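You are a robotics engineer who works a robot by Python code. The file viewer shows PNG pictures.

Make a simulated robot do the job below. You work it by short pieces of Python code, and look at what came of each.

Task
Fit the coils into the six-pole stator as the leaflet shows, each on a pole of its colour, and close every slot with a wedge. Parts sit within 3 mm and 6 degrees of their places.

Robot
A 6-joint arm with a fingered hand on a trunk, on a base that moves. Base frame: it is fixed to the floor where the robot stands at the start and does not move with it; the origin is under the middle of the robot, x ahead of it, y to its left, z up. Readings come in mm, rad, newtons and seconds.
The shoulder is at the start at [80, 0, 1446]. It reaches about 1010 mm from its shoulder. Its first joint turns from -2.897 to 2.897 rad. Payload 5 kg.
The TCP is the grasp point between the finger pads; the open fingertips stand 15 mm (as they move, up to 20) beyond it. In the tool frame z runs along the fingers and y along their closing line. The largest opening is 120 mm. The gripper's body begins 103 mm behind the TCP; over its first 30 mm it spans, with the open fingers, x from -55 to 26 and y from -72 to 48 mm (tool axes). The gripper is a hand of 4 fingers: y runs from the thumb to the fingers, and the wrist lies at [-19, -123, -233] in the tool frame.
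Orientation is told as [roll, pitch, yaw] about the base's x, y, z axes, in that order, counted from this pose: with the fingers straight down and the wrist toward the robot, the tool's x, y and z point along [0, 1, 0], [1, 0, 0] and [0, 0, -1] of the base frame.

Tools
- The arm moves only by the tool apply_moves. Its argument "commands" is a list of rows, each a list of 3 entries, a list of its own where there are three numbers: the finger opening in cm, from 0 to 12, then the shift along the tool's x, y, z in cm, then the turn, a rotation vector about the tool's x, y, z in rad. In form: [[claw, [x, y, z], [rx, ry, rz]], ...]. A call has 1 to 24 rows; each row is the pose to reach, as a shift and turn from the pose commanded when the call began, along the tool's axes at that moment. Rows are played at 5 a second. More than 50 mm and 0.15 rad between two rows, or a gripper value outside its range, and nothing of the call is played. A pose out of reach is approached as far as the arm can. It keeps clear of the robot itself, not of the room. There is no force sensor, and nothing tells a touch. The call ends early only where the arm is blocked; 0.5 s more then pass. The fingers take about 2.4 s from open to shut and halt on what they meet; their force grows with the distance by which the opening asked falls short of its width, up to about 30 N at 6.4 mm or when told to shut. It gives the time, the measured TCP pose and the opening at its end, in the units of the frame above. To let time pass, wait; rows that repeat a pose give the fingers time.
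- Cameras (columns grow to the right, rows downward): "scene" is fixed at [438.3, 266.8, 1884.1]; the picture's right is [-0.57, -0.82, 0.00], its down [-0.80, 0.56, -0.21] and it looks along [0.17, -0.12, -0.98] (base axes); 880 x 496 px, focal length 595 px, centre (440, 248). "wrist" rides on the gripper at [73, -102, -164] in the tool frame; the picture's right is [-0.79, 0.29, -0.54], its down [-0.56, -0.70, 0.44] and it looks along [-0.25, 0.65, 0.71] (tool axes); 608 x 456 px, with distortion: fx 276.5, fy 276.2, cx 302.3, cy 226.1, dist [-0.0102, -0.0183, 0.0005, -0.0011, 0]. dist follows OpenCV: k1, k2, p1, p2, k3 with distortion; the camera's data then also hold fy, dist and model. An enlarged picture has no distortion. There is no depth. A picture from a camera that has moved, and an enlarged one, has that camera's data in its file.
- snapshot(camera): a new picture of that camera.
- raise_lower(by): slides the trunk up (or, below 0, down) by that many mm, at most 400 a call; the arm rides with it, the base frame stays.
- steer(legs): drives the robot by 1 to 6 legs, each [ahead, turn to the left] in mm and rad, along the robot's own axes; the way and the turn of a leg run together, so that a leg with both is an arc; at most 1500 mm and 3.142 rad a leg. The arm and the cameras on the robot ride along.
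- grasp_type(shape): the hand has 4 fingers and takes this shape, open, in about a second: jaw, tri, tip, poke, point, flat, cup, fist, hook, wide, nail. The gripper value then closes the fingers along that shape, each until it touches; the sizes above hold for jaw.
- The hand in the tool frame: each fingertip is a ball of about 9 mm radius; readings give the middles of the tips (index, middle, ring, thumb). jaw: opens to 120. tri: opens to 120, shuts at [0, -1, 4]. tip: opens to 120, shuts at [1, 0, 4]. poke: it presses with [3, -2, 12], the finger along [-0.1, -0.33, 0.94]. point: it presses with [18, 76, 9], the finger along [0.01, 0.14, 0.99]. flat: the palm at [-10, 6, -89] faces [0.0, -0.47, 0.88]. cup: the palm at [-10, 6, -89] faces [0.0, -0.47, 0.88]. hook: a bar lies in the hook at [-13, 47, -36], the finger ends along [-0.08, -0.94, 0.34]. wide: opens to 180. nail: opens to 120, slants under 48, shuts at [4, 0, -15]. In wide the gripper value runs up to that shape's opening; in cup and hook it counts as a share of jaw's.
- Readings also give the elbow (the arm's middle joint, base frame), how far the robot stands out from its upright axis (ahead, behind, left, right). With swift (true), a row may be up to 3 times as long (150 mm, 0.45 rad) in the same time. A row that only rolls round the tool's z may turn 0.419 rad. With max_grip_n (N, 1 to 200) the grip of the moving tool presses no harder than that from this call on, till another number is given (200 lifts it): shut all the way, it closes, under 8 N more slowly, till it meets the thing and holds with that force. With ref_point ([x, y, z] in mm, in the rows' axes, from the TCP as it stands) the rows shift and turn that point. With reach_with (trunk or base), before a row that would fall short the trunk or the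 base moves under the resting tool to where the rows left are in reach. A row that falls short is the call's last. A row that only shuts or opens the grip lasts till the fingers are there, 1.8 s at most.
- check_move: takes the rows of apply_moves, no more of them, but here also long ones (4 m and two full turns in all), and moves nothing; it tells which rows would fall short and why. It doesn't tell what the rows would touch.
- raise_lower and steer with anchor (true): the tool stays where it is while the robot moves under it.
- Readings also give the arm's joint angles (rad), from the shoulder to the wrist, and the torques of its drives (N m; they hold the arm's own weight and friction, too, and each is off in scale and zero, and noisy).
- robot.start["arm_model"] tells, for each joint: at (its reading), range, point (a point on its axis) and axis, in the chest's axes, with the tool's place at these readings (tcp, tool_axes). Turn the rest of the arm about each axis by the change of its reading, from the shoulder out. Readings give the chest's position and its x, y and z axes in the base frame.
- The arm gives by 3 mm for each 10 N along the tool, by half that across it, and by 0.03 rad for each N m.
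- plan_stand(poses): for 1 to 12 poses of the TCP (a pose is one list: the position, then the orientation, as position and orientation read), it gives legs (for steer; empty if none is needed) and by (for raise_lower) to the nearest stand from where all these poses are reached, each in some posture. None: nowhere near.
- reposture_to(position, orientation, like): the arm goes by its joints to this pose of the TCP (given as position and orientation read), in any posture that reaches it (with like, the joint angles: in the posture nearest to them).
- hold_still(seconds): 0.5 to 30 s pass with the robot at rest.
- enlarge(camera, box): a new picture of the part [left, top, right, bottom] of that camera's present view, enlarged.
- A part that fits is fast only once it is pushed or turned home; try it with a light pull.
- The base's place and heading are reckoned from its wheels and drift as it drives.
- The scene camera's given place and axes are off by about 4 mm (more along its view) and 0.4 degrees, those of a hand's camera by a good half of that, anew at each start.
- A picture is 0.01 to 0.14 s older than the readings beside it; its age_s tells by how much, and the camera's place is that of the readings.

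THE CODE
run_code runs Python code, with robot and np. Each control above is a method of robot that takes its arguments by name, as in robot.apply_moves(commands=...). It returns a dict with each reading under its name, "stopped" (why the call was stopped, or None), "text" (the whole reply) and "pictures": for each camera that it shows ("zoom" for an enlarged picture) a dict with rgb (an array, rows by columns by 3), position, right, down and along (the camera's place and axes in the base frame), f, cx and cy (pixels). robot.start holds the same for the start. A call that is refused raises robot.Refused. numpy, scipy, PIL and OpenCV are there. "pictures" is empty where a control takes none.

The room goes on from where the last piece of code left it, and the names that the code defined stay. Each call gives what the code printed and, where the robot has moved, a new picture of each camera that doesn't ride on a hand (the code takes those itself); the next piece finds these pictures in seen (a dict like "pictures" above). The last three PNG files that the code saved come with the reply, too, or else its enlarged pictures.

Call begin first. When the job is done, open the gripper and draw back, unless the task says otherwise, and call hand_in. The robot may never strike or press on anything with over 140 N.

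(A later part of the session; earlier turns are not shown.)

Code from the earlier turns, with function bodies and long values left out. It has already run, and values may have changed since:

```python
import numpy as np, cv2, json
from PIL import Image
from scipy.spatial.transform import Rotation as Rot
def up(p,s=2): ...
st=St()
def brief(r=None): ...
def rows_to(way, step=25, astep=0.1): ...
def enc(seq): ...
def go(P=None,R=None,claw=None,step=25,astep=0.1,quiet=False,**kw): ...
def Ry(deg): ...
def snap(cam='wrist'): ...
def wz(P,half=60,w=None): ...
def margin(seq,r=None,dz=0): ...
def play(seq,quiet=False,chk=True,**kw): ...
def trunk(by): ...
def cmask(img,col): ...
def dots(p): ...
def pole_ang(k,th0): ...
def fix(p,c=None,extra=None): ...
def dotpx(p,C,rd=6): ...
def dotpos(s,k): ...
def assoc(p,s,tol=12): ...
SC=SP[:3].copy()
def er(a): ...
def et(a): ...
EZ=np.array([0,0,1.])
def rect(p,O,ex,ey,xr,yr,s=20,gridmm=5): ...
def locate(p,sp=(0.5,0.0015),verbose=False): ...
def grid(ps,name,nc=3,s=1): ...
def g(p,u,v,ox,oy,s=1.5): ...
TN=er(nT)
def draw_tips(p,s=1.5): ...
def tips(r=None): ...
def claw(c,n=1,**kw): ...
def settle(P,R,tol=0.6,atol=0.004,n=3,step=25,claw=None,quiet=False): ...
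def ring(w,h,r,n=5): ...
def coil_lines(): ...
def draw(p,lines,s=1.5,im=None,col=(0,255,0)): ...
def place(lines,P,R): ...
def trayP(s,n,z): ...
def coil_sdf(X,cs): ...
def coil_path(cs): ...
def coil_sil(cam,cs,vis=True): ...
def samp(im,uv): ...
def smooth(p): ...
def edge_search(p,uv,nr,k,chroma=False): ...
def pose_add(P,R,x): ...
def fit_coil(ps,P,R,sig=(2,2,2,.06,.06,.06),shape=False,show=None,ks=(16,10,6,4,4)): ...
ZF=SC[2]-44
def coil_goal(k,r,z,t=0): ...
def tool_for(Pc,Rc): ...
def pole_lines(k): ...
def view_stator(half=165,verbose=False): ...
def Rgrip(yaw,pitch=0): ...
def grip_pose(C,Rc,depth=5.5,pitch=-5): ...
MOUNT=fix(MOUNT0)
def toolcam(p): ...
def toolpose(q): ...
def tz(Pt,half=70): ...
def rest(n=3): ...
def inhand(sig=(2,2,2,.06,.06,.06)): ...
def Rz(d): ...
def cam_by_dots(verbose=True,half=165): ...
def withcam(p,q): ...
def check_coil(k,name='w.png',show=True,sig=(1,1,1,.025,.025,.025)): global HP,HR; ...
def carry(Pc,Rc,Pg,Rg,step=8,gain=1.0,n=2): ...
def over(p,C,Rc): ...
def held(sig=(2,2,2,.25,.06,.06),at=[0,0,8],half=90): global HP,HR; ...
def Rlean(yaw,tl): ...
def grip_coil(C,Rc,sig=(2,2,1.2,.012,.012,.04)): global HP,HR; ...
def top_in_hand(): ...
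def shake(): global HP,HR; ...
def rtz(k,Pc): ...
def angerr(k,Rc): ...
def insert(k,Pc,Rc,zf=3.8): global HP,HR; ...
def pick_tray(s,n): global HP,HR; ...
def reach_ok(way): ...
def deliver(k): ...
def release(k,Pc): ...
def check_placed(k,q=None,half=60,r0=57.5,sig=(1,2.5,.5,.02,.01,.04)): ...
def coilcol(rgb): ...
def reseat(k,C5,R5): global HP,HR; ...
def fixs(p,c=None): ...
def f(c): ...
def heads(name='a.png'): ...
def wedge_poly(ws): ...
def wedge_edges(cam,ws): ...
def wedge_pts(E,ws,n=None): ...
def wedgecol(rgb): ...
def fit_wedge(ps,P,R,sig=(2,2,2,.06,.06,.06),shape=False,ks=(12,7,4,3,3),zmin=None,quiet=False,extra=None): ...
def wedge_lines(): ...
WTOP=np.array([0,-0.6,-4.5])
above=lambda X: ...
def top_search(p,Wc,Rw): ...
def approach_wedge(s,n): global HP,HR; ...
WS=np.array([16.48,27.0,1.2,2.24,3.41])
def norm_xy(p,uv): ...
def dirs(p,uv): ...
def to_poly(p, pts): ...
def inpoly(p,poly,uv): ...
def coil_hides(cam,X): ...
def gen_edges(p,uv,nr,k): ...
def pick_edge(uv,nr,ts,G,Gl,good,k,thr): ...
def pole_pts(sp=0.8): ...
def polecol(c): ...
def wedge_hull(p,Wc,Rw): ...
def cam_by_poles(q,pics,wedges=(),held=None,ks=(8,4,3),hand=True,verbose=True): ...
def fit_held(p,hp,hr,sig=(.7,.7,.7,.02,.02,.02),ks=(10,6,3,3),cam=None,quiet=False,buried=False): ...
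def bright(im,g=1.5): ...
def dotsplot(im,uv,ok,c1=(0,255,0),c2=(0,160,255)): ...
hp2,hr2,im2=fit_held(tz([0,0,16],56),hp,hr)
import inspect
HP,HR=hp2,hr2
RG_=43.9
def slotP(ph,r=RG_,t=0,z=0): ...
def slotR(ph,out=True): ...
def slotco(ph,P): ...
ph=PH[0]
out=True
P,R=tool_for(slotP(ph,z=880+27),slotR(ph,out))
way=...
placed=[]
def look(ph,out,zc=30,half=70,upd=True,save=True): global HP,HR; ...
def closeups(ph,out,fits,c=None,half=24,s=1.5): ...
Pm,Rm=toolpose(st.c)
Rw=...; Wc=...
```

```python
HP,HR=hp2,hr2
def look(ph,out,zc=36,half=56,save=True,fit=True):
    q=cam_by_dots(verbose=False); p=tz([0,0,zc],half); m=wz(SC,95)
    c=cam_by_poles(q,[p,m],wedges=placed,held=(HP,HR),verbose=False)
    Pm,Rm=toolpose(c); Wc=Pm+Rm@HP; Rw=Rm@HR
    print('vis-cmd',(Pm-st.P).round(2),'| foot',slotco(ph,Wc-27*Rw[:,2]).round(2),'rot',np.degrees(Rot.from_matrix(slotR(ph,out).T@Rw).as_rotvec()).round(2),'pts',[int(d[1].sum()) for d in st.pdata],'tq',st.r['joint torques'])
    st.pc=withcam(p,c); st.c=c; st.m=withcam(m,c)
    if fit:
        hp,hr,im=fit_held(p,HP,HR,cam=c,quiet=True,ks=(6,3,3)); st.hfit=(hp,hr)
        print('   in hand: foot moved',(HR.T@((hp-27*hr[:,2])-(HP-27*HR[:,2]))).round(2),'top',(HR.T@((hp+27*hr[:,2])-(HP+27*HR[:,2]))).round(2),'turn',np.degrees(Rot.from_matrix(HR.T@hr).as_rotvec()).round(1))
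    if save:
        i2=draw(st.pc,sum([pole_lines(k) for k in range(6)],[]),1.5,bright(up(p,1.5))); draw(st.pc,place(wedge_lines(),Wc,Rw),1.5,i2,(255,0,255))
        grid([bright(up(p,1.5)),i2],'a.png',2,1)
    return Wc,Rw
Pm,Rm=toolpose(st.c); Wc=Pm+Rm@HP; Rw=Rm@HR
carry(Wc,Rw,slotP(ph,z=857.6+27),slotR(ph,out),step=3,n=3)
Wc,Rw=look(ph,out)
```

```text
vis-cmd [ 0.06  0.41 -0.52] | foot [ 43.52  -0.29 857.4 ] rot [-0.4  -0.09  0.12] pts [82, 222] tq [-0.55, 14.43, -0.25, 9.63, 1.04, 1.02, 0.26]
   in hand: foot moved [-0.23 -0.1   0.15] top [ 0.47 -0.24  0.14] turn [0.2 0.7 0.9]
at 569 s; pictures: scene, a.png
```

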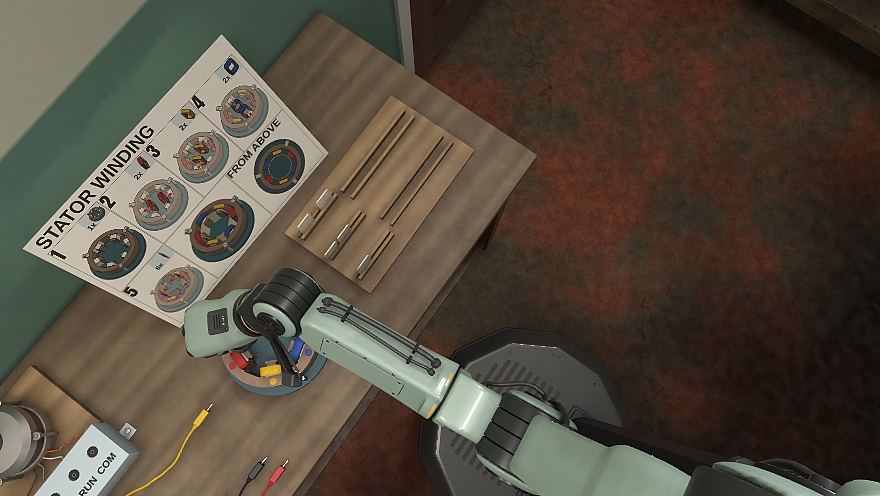

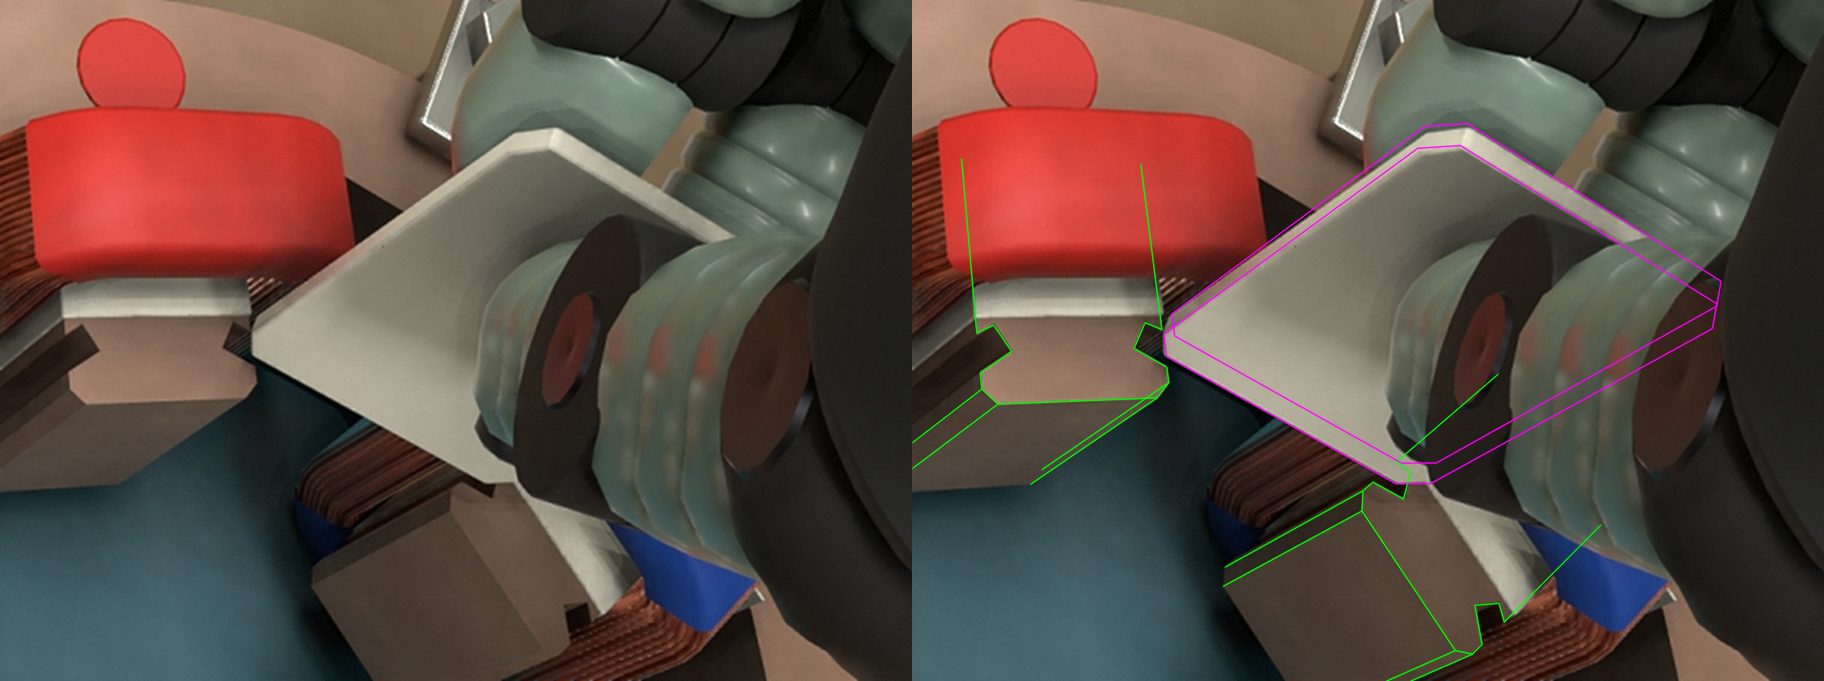

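```python
def nudge(ph,dr=0,dt=0,dz=0,step=2,n=2):
    a=np.radians(ph); go(st.P+dr*er(a)+dt*et(a)+dz*EZ,step=step,quiet=True); rest(n)
nudge(ph,.7,.2,-1.6)
Wc,Rw=look(ph,out)
```

```text
vis-cmd [ 0.51  0.58 -0.94] | foot [ 44.55  -0.46 855.38] rot [-0.41 -0.14  0.12] pts [80, 221] tq [-0.44, 14.23, -0.24, 9.72, 1.04, 1.0, 0.28]
   in hand: foot moved [-0.31 -0.12  0.13] top [ 0.24 -0.07  0.13] turn [-0.   0.6  0.9]
at 570 s; pictures: scene, a.png
```

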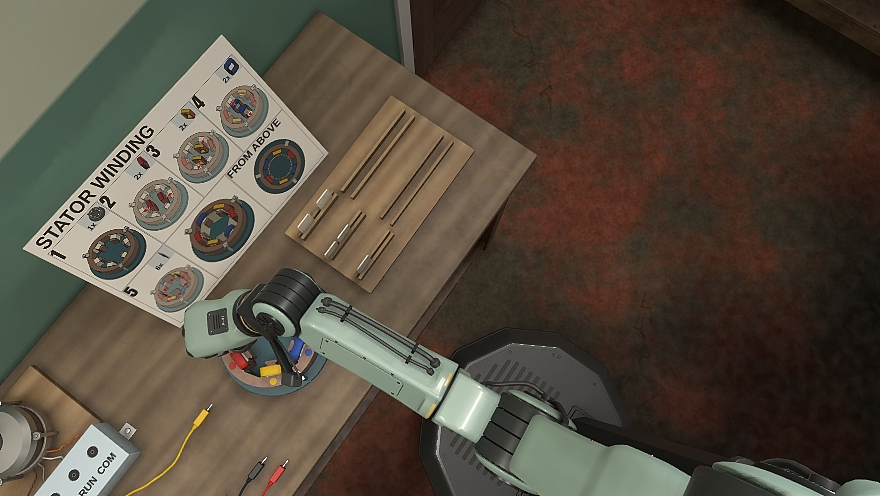

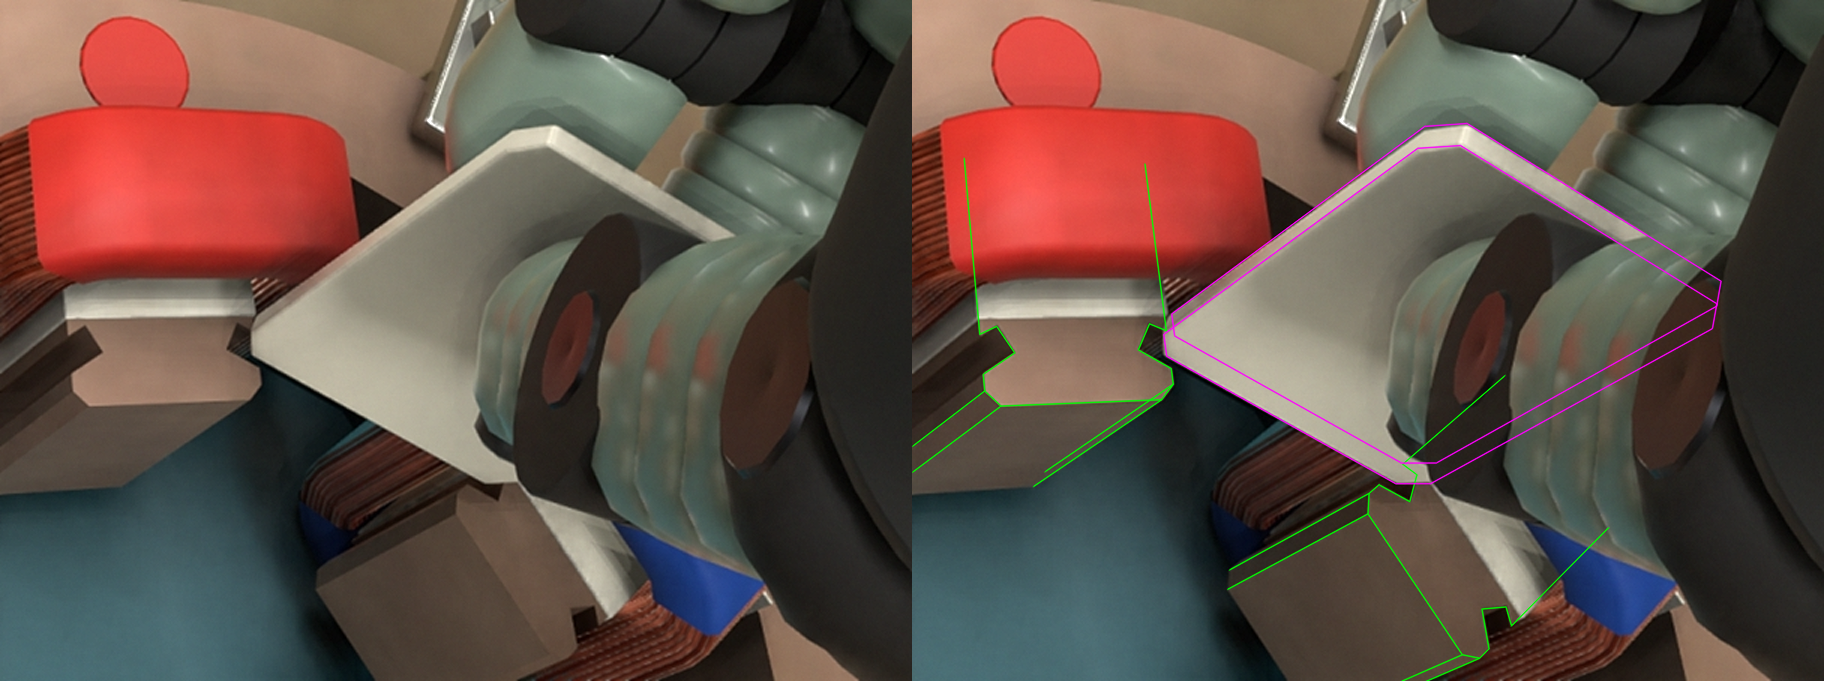

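```python
nudge(ph,-.7,.2,-0.7)
Wc,Rw=look(ph,out)
f=slotco(ph,Wc-27*Rw[:,2])
if abs(f[0]-RG_)<.45:
    nudge(ph,0,0,-3,step=1.5); Wc,Rw=look(ph,out)
```

```text
vis-cmd [ 0.42  0.32 -0.34] | foot [ 43.6   -0.28 855.28] rot [-0.39 -0.12  0.12] pts [70, 211] tq [-0.53, 14.57, -0.28, 9.7, 1.04, 1.02, 0.29]
   in hand: foot moved [-0.29 -0.14  0.17] top [ 0.22 -0.1   0.16] turn [-0.   0.5  0.9]
vis-cmd [0.9  0.59 0.77] | foot [ 44.12  -0.6  853.39] rot [-0.3  -0.12  0.12] pts [65, 202] tq [-0.55, 12.94, -0.26, 8.19, 0.72, 0.74, 0.22]
   in hand: foot moved [-0.67 -0.5   0.21] top [0.52 0.43 0.19] turn [-1.   1.3  1. ]
at 572 s; pictures: scene, a.png
```

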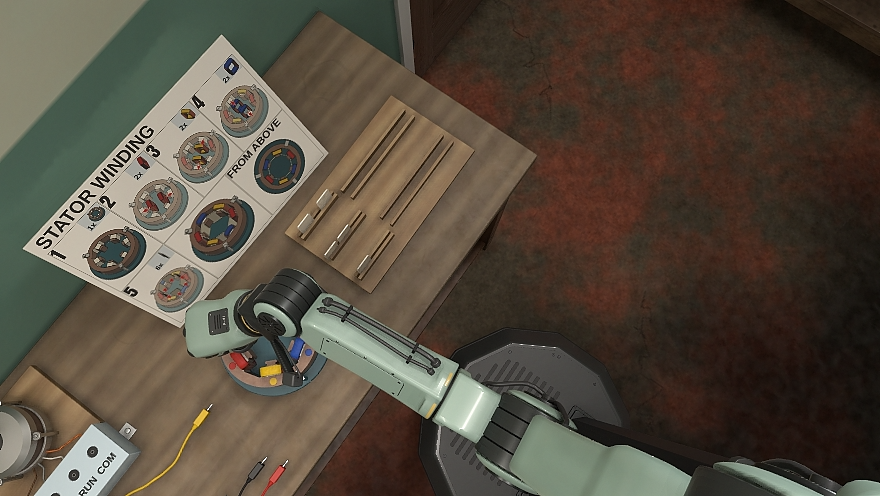

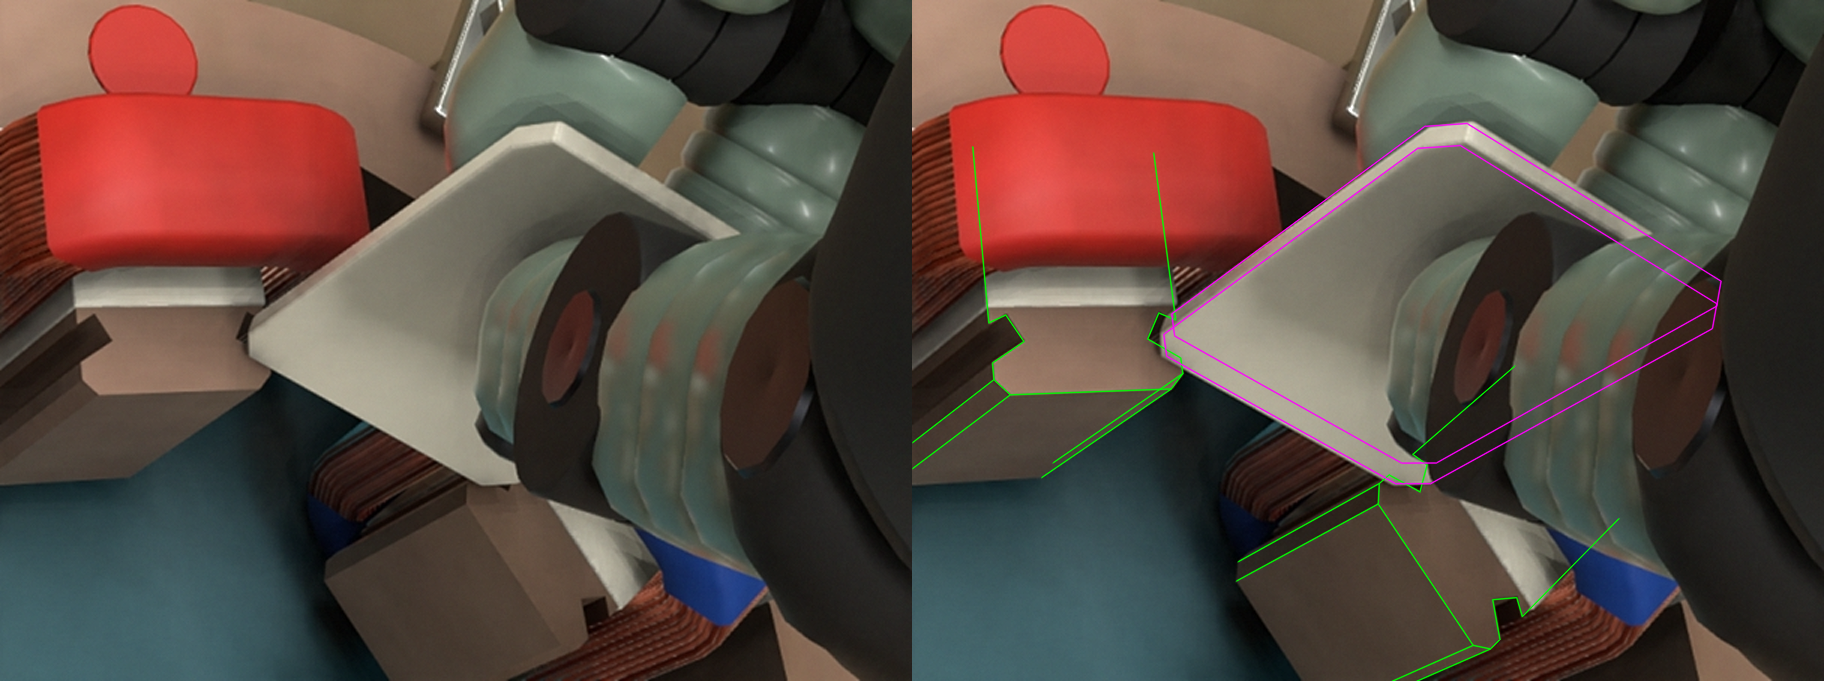

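```python
hp,hr=st.hfit
grid(closeups(ph,out,[(hp,hr)]),'a.png',2,1)
Pm,Rm=toolpose(st.c); Wc=Pm+Rm@hp; Rw=Rm@hr; F=Wc-27*Rw[:,2]; C=st.c['position']
lam=(SC[2]-C[2])/(F[2]-C[2]); print(lam, slotco(ph,F), slotco(ph,C+lam*(F-C)))
for sg in (1,-1):
    F=Wc-27*Rw[:,2]+sg*14.2*Rw[:,0]; print(slotco(ph,F),slotco(ph,C+lam*(F-C)))
```

```text
0.9907007274796231 [ 43.62550154   0.06801522 853.60327355] [ 42.58514249   0.80024421 855.44827027]
[ 43.9053723  -14.12627602 853.31384543] [ 42.86241066 -13.26205044 855.16153361]
[ 43.34563079  14.26230645 853.89270168] [ 42.30787433  14.86253887 855.73500692]
at 572 s; pictures: a.png
```

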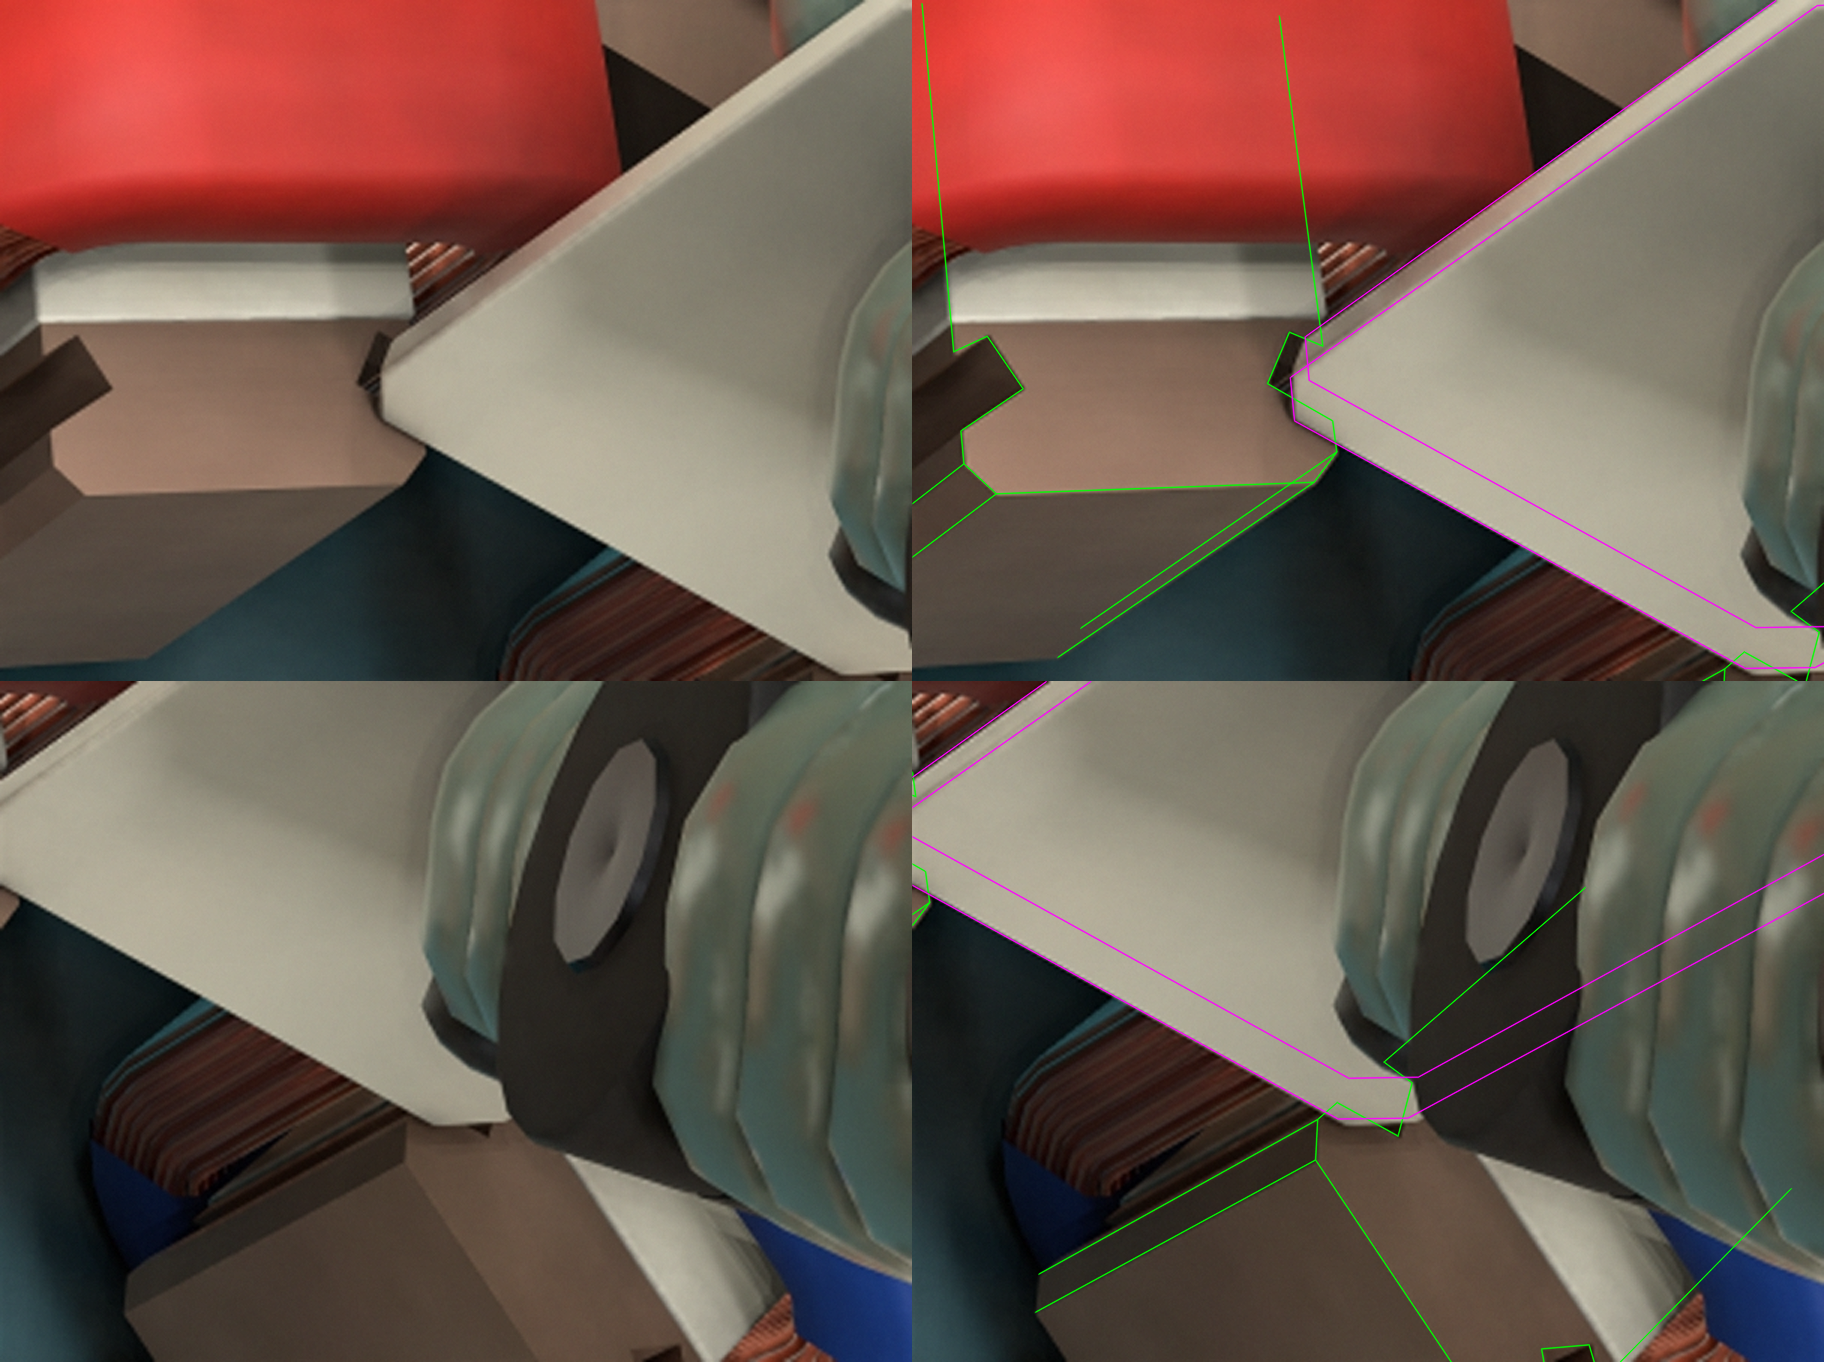

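```python
LAM=0.991; WS_old=np.array(WS,float); WS=WS_old*LAM; WL=WS[1]
Cc=np.array(MOUNT['position']); HP=Cc+LAM*(hp2-Cc); HR=hr2
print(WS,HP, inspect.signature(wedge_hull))
def look(ph,out,zc=36,half=56,save=True,fit=True):
    q=cam_by_dots(verbose=False); p=tz([0,0,zc],half); m=wz(SC,95)
    c=cam_by_poles(q,[p,m],wedges=placed,held=(HP,HR),verbose=False)
    Pm,Rm=toolpose(c); Wc=Pm+Rm@HP; Rw=Rm@HR
    print('vis-cmd',(Pm-st.P).round(2),'| foot',slotco(ph,Wc-WL*Rw[:,2]).round(2),'rot',np.degrees(Rot.from_matrix(slotR(ph,out).T@Rw).as_rotvec()).round(2),'pts',[int(d[1].sum()) for d in st.pdata],'tq',st.r['joint torques'])
    st.pc=withcam(p,c); st.c=c; st.m=withcam(m,c)
    if fit:
        hp,hr,im=fit_held(p,HP,HR,cam=c,quiet=True,ks=(6,3,3)); st.hfit=(hp,hr)
        print('   in hand: foot moved',(HR.T@((hp-WL*hr[:,2])-(HP-WL*HR[:,2]))).round(2),'top',(HR.T@((hp+WL*hr[:,2])-(HP+WL*HR[:,2]))).round(2),'turn',np.degrees(Rot.from_matrix(HR.T@hr).as_rotvec()).round(1),'-> foot',slotco(ph,Pm+Rm@(hp-WL*hr[:,2])).round(2))
    if save:
        i2=draw(st.pc,sum([pole_lines(k) for k in range(6)],[]),1.5,bright(up(p,1.5))); draw(st.pc,place(wedge_lines(),Wc,Rw),1.5,i2,(255,0,255))
        grid([bright(up(p,1.5)),i2],'a.png',2,1)
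    return Wc,Rw
nudge(ph,0,0,2.5); nudge(ph,1.4,-.4,0)
Wc,Rw=look(ph,out)
```

```text
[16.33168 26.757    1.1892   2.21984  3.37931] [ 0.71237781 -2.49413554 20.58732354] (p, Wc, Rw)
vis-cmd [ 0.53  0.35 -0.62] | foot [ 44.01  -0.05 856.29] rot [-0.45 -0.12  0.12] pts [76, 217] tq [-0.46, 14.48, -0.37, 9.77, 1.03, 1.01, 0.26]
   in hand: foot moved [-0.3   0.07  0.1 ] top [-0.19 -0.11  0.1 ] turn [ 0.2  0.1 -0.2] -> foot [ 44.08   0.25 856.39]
at 574 s; pictures: scene, a.png
```

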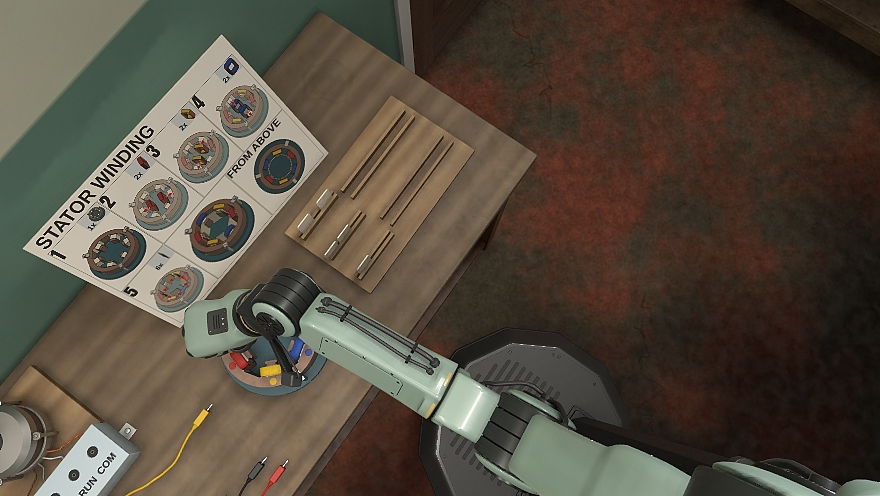

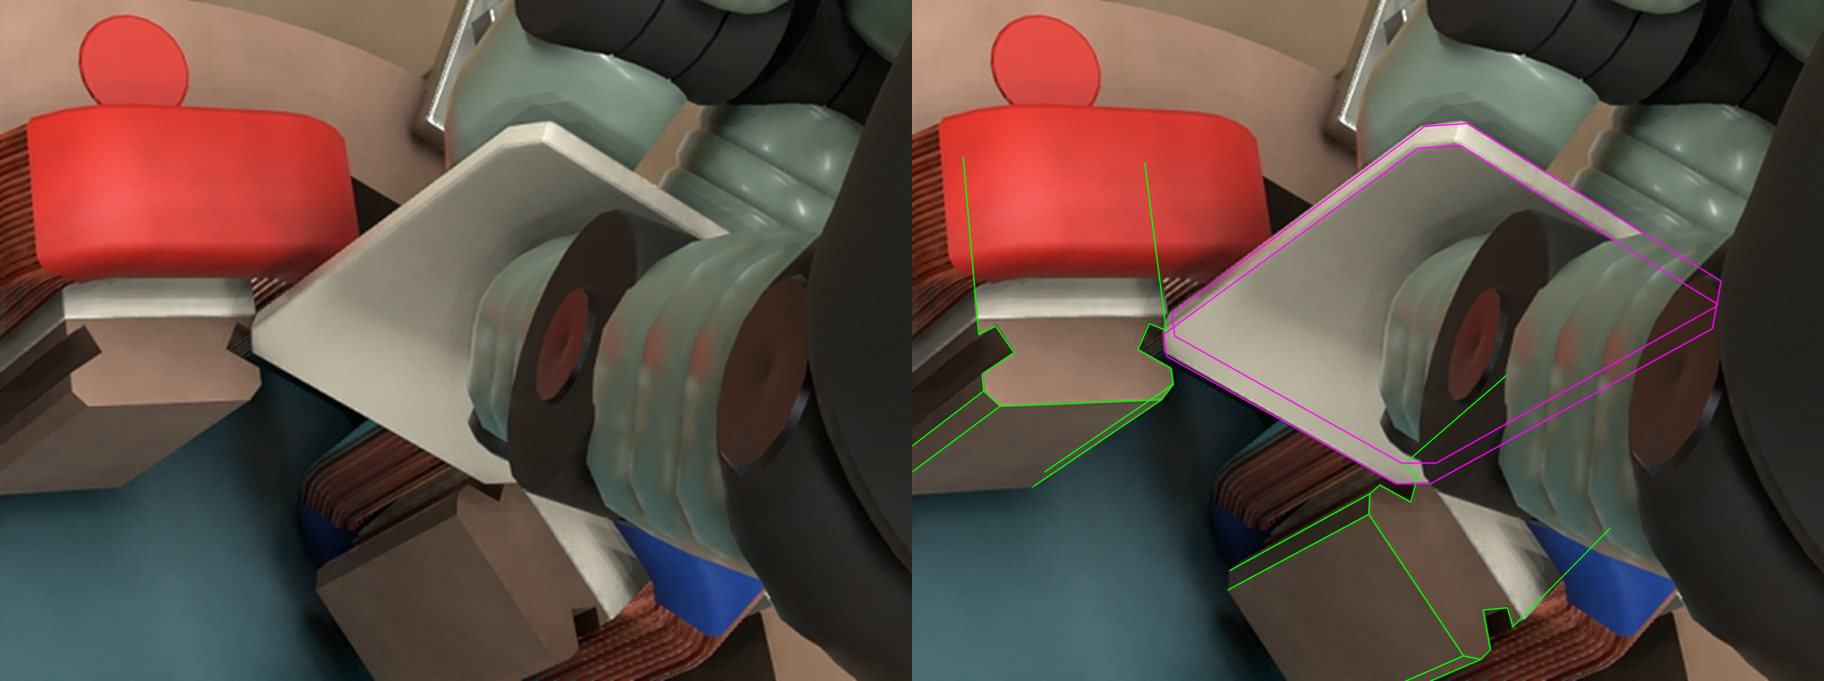

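```python
nudge(ph,0,0,-3.5,step=1.2)
Wc,Rw=look(ph,out)
```

```text
vis-cmd [ 1.17  0.05 -0.08] | foot [ 44.1   -0.74 853.33] rot [-0.35 -0.1   0.13] pts [66, 203] tq [-0.54, 14.77, -0.2, 9.75, 1.04, 1.01, 0.28]
   in hand: foot moved [-0.24  0.13 -0.03] top [-0.15  0.04 -0.03] turn [0.1 0.1 0.1] -> foot [ 44.22  -0.5  853.3 ]
at 576 s; pictures: scene, a.png
```

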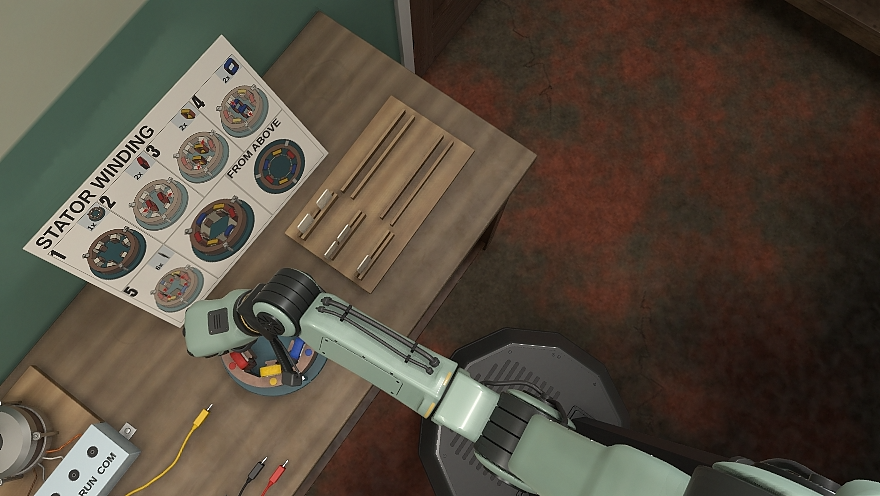

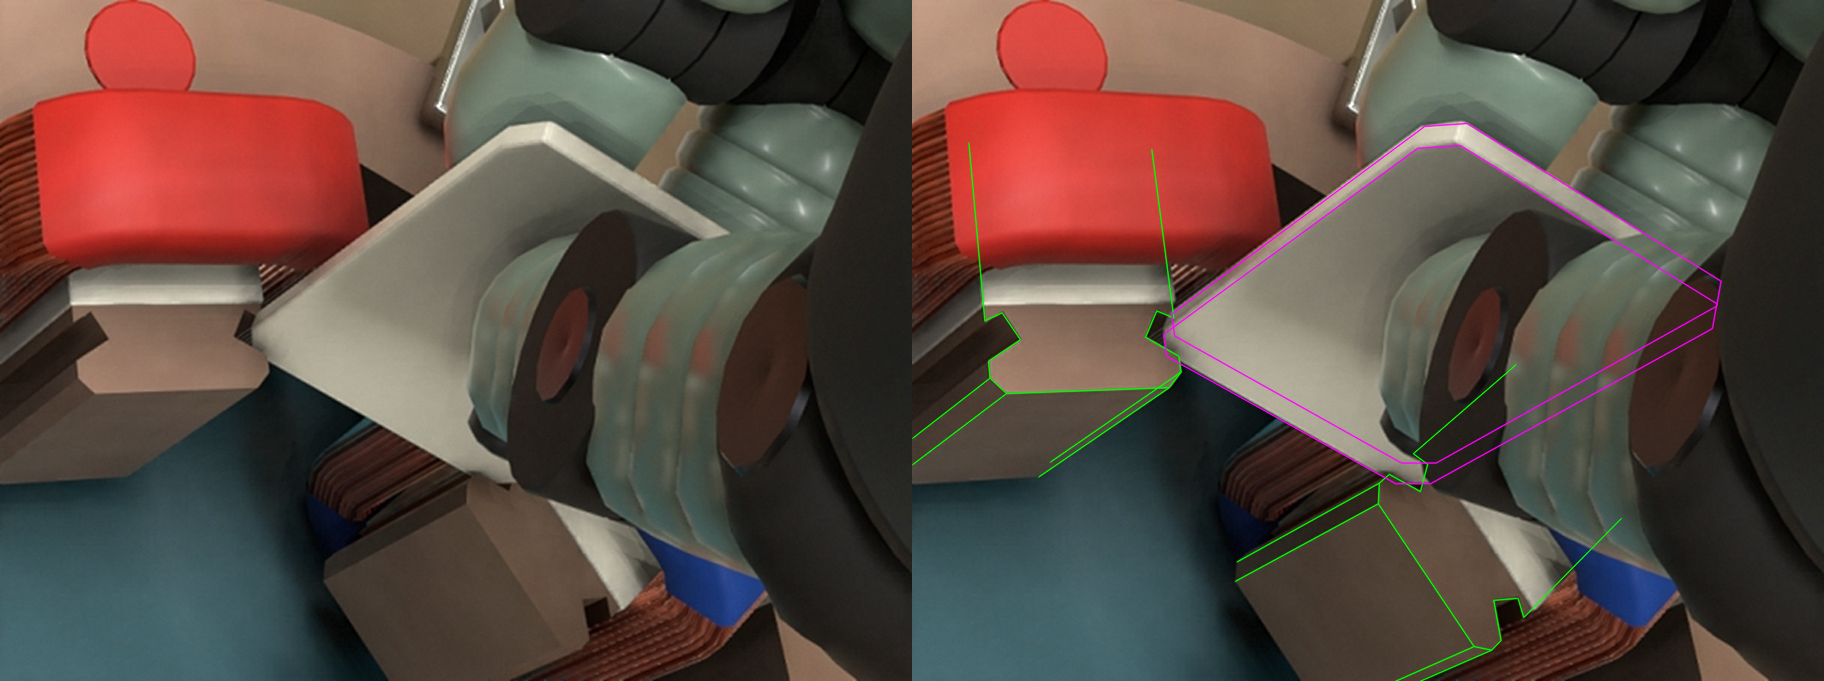

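```python
def sink(ph,total,stepmm=3.5,lim=1.2,dr=0,dt=0):
    t0=np.array(st.r['joint torques']); done=0
    while done<total-1e-6:
        d=min(stepmm,total-done); nudge(ph,dr,dt,-d,step=1.8,n=1); dr=dt=0; done+=d
        dq=np.array(st.r['joint torques'])-t0; print(' down %.1f dq'%done,dq.round(2))
        if (dq[1]+dq[3])/2<-lim: print(' resistance'); return False
    return True
ok=sink(ph,10,dr=-.2,dt=.5)
Wc,Rw=look(ph,out)
```

```text
down 3.5 dq [-0.31 -0.72  0.06 -0.05  0.07 -0.04  0.01]
 down 7.0 dq [-0.2  -0.23  0.11  0.08  0.03 -0.1   0.  ]
 down 10.0 dq [-0.2  -0.43 -0.16 -0.16  0.04 -0.09  0.02]
vis-cmd [0.81 0.88 0.3 ] | foot [ 44.51   0.41 843.71] rot [-0.34 -0.13  0.12] pts [53, 174] tq [-0.74, 14.34, -0.36, 9.59, 1.08, 0.92, 0.3]
   in hand: foot moved [ 0.14 -0.63 -0.08] top [-0.27  0.13 -0.09] turn [-0.8 -0.4 -0. ] -> foot [ 43.88   0.27 843.64]
at 579 s; pictures: scene, a.png
```

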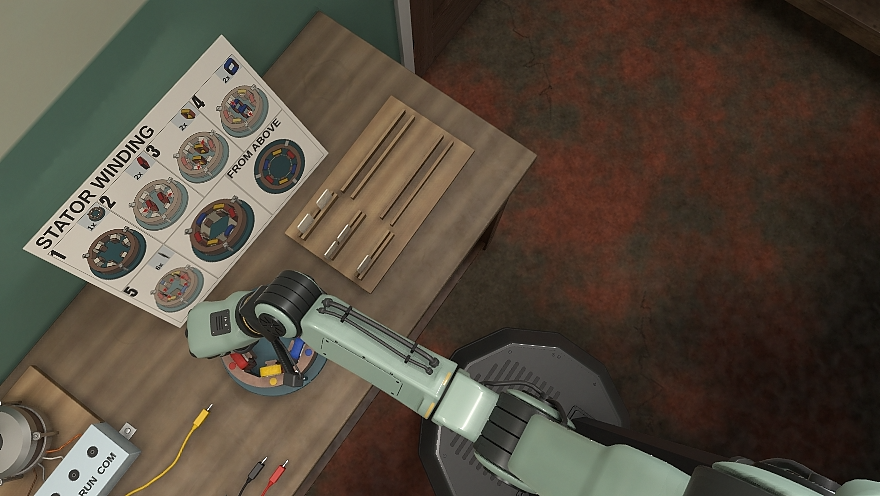

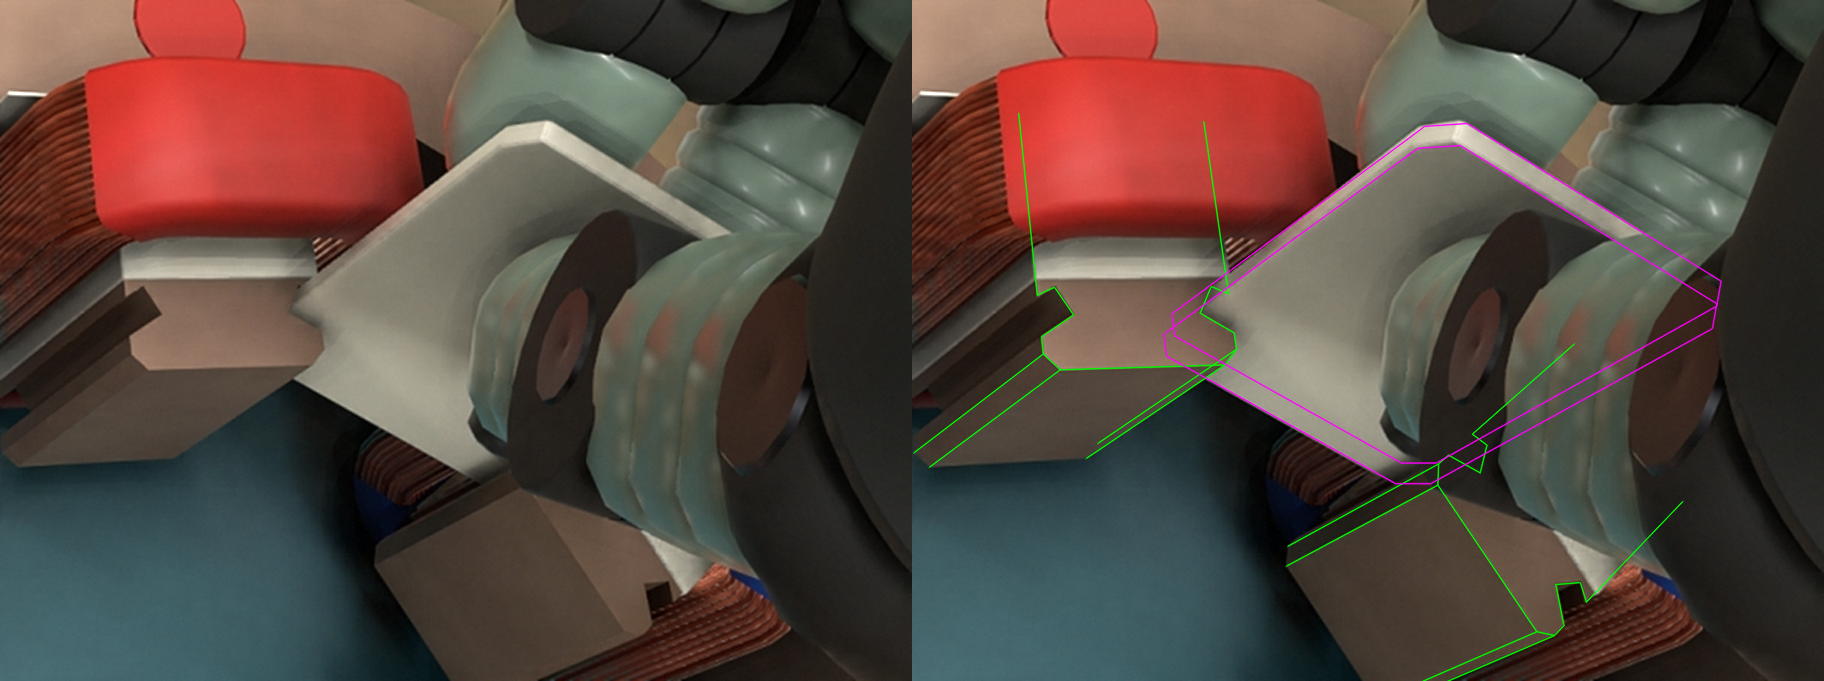

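```python
ok=sink(ph,5,stepmm=2.5,dr=-.4,dt=-.2)
claw(0.0,2,max_grip_n=2); claw(0.6,4); claw(1.2,3)
p=tz([0,0,36],70); Image.fromarray(bright(up(p,1.5))).save('a.png')
```

```text
down 2.5 dq [0.04 0.04 0.17 0.   0.   0.   0.  ]
 down 5.0 dq [ 0.09 -0.06  0.17  0.   -0.03 -0.02  0.01]
open 0.1 gap -0.2 [[12.1, 7.2, 4.5], [-10.1, 6.8, 4.1], [-0.1, -10.8, 2.8]] t 581.9
open 5.1 gap 7.9 [[12.0, 12.2, 4.6], [-11.9, 11.9, 5.0], [-0.4, -13.8, 4.2]] t 583.6
open 9.7 gap 13.6 [[12.3, 14.8, 5.0], [-11.5, 15.2, 5.2], [-0.2, -16.6, 4.2]] t 584.6
at 585 s; pictures: scene, a.png
```

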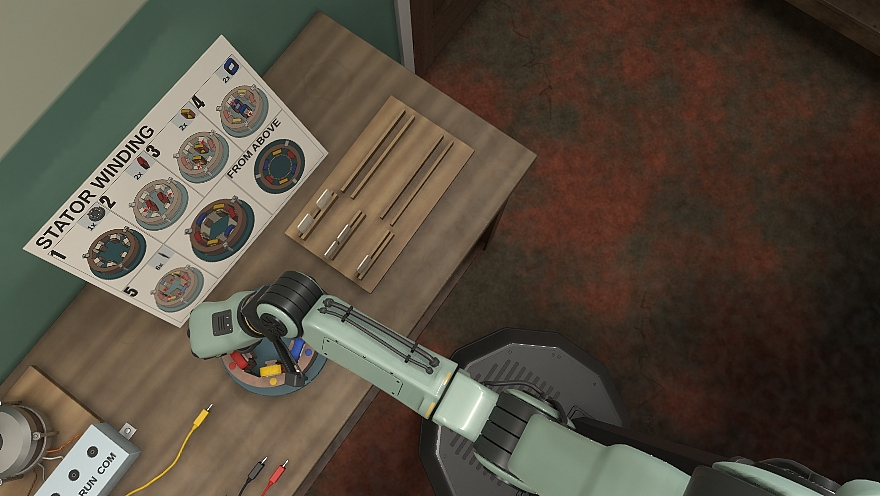

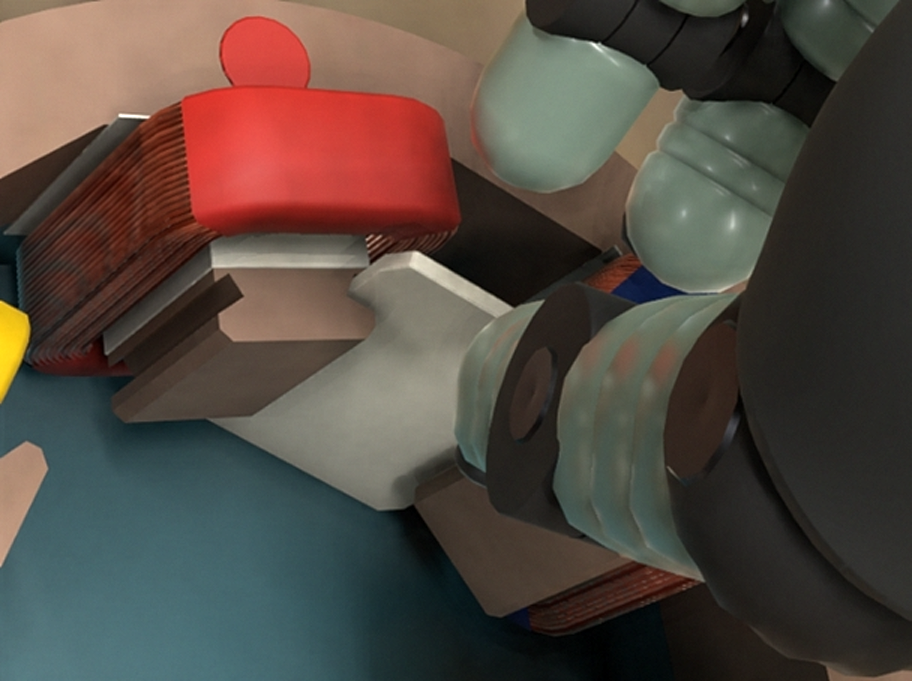

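```python
go(st.P+[0,0,30],step=8,quiet=True); rest(2)
def seated(ph): return (slotP(ph,z=ZF+WL),slotR(ph,True))
def check_wedge(ph,name='a.png'):
    q=cam_by_dots(verbose=False); m=wz(SC,95); p=wz(slotP(ph,z=842),48)
    c=cam_by_poles(q,[m,p],wedges=placed,verbose=False); pc=withcam(p,c)
    im=bright(up(p,1.5)); i2=im.copy(); draw(pc,sum([pole_lines(k) for k in range(6)],[]),1.5,i2); draw(pc,place(wedge_lines(),*seated(ph)),1.5,i2,(255,0,255))
    grid([im,i2],name,2,1)
placed.append(seated(ph)); check_wedge(ph)
```

```text
at 586 s; pictures: scene, a.png
```

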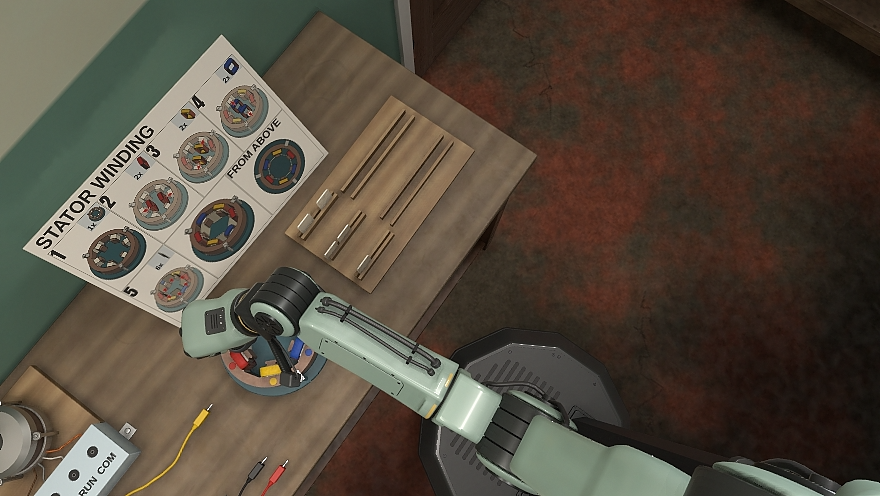

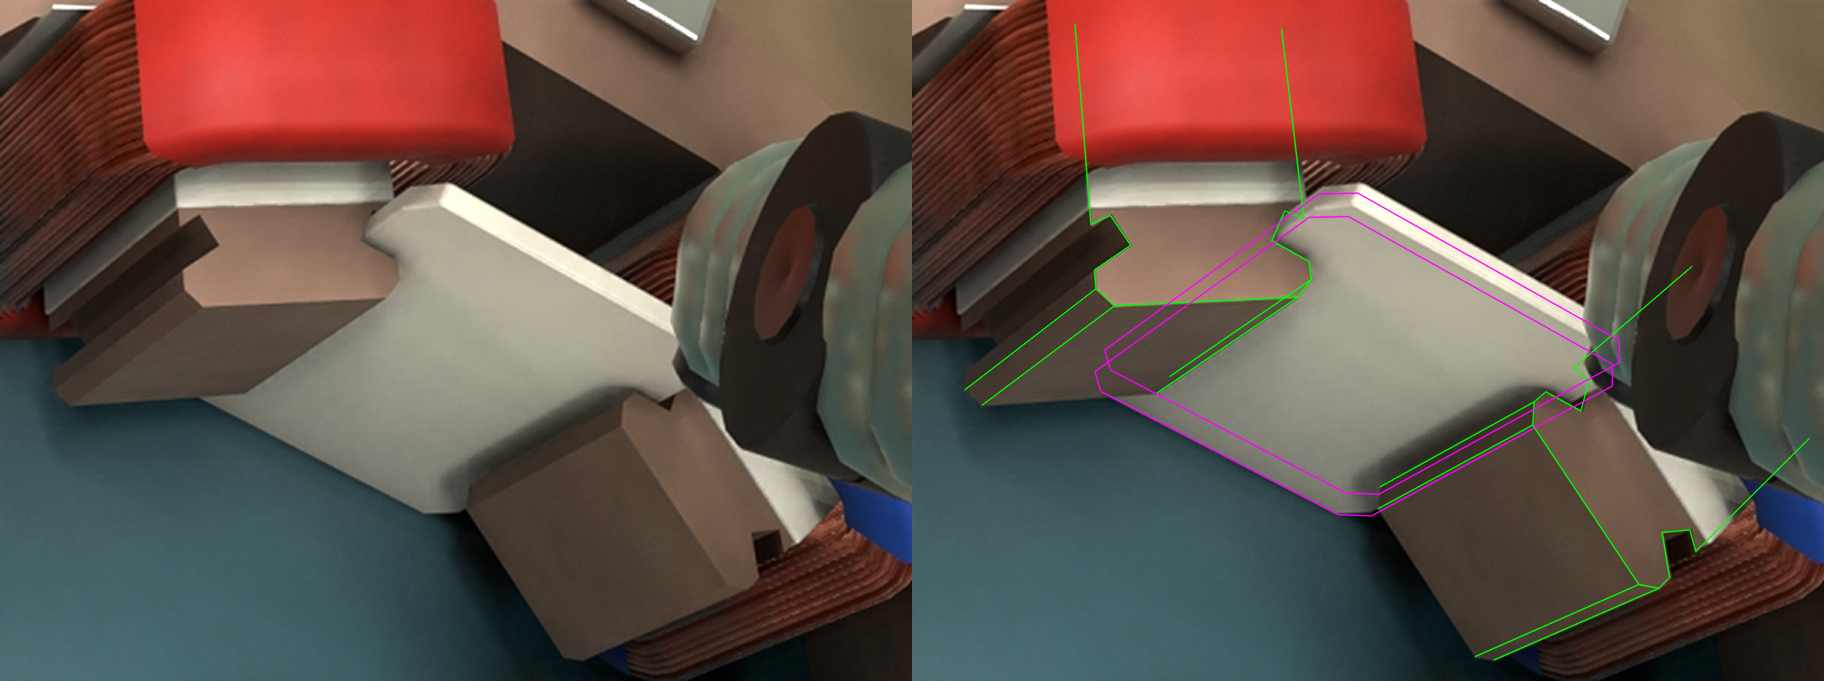

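```python
print(WTOP, st.P)
def to_tray(s,n,z=905):
    Pt=trayP(s,n,z)-8*TN
    way=[(np.r_[st.P[:2],max(st.P[2],905)],None,None),(np.array([665,380,908.]),Rgrip(35,-4.5),2.0),(Pt,Rgrip(20,-4.5),2.0)]
    assert reach_ok(way); play(rows_to(way,25,.09),quiet=True)
to_tray(-90,-4.5)
a,b=approach_wedge(-90,-4.5); grid([a,b],'a.png',2,1); brief()
```

```text
[ 0.  -0.6 -4.5] [680.08004713 502.66983264 915.91099661]
wedge fit: shift [ 0.34  0.26 -0.05] turn [ 0.6 -0.1 -0.2] sd [0.32 0.68 0.93] [0.6 0.3 0.3] pts [109] rms 0.25
score 0.63 tray s,n -89.2 -3.0
wedge fit: shift [ 0.07  0.   -0.05] turn [-0.  -0.1 -0.2] sd [0.34 0.67 0.88] [0.6 0.3 0.3] pts [110] rms 0.28
 score 0.69 top off in tool [ 0.1 -2.5  1.3]
wedge fit: shift [-0.44 -0.04 -0.1 ] turn [ 0.2 -0.1 -0.2] sd [0.35 0.7  0.91] [0.6 0.3 0.3] pts [97] rms 0.23
 score 0.69 top off in tool [-0.6  0.4  0.5]
t 595.2 pos [677.4, 258.9, 857.3] ori [0.008, -0.076, 0.353] open 17.6 err [ 1.   1.6 -2.5] [0.0066 0.0051 0.0046] stopped None
at 595 s; pictures: scene, a.png
```

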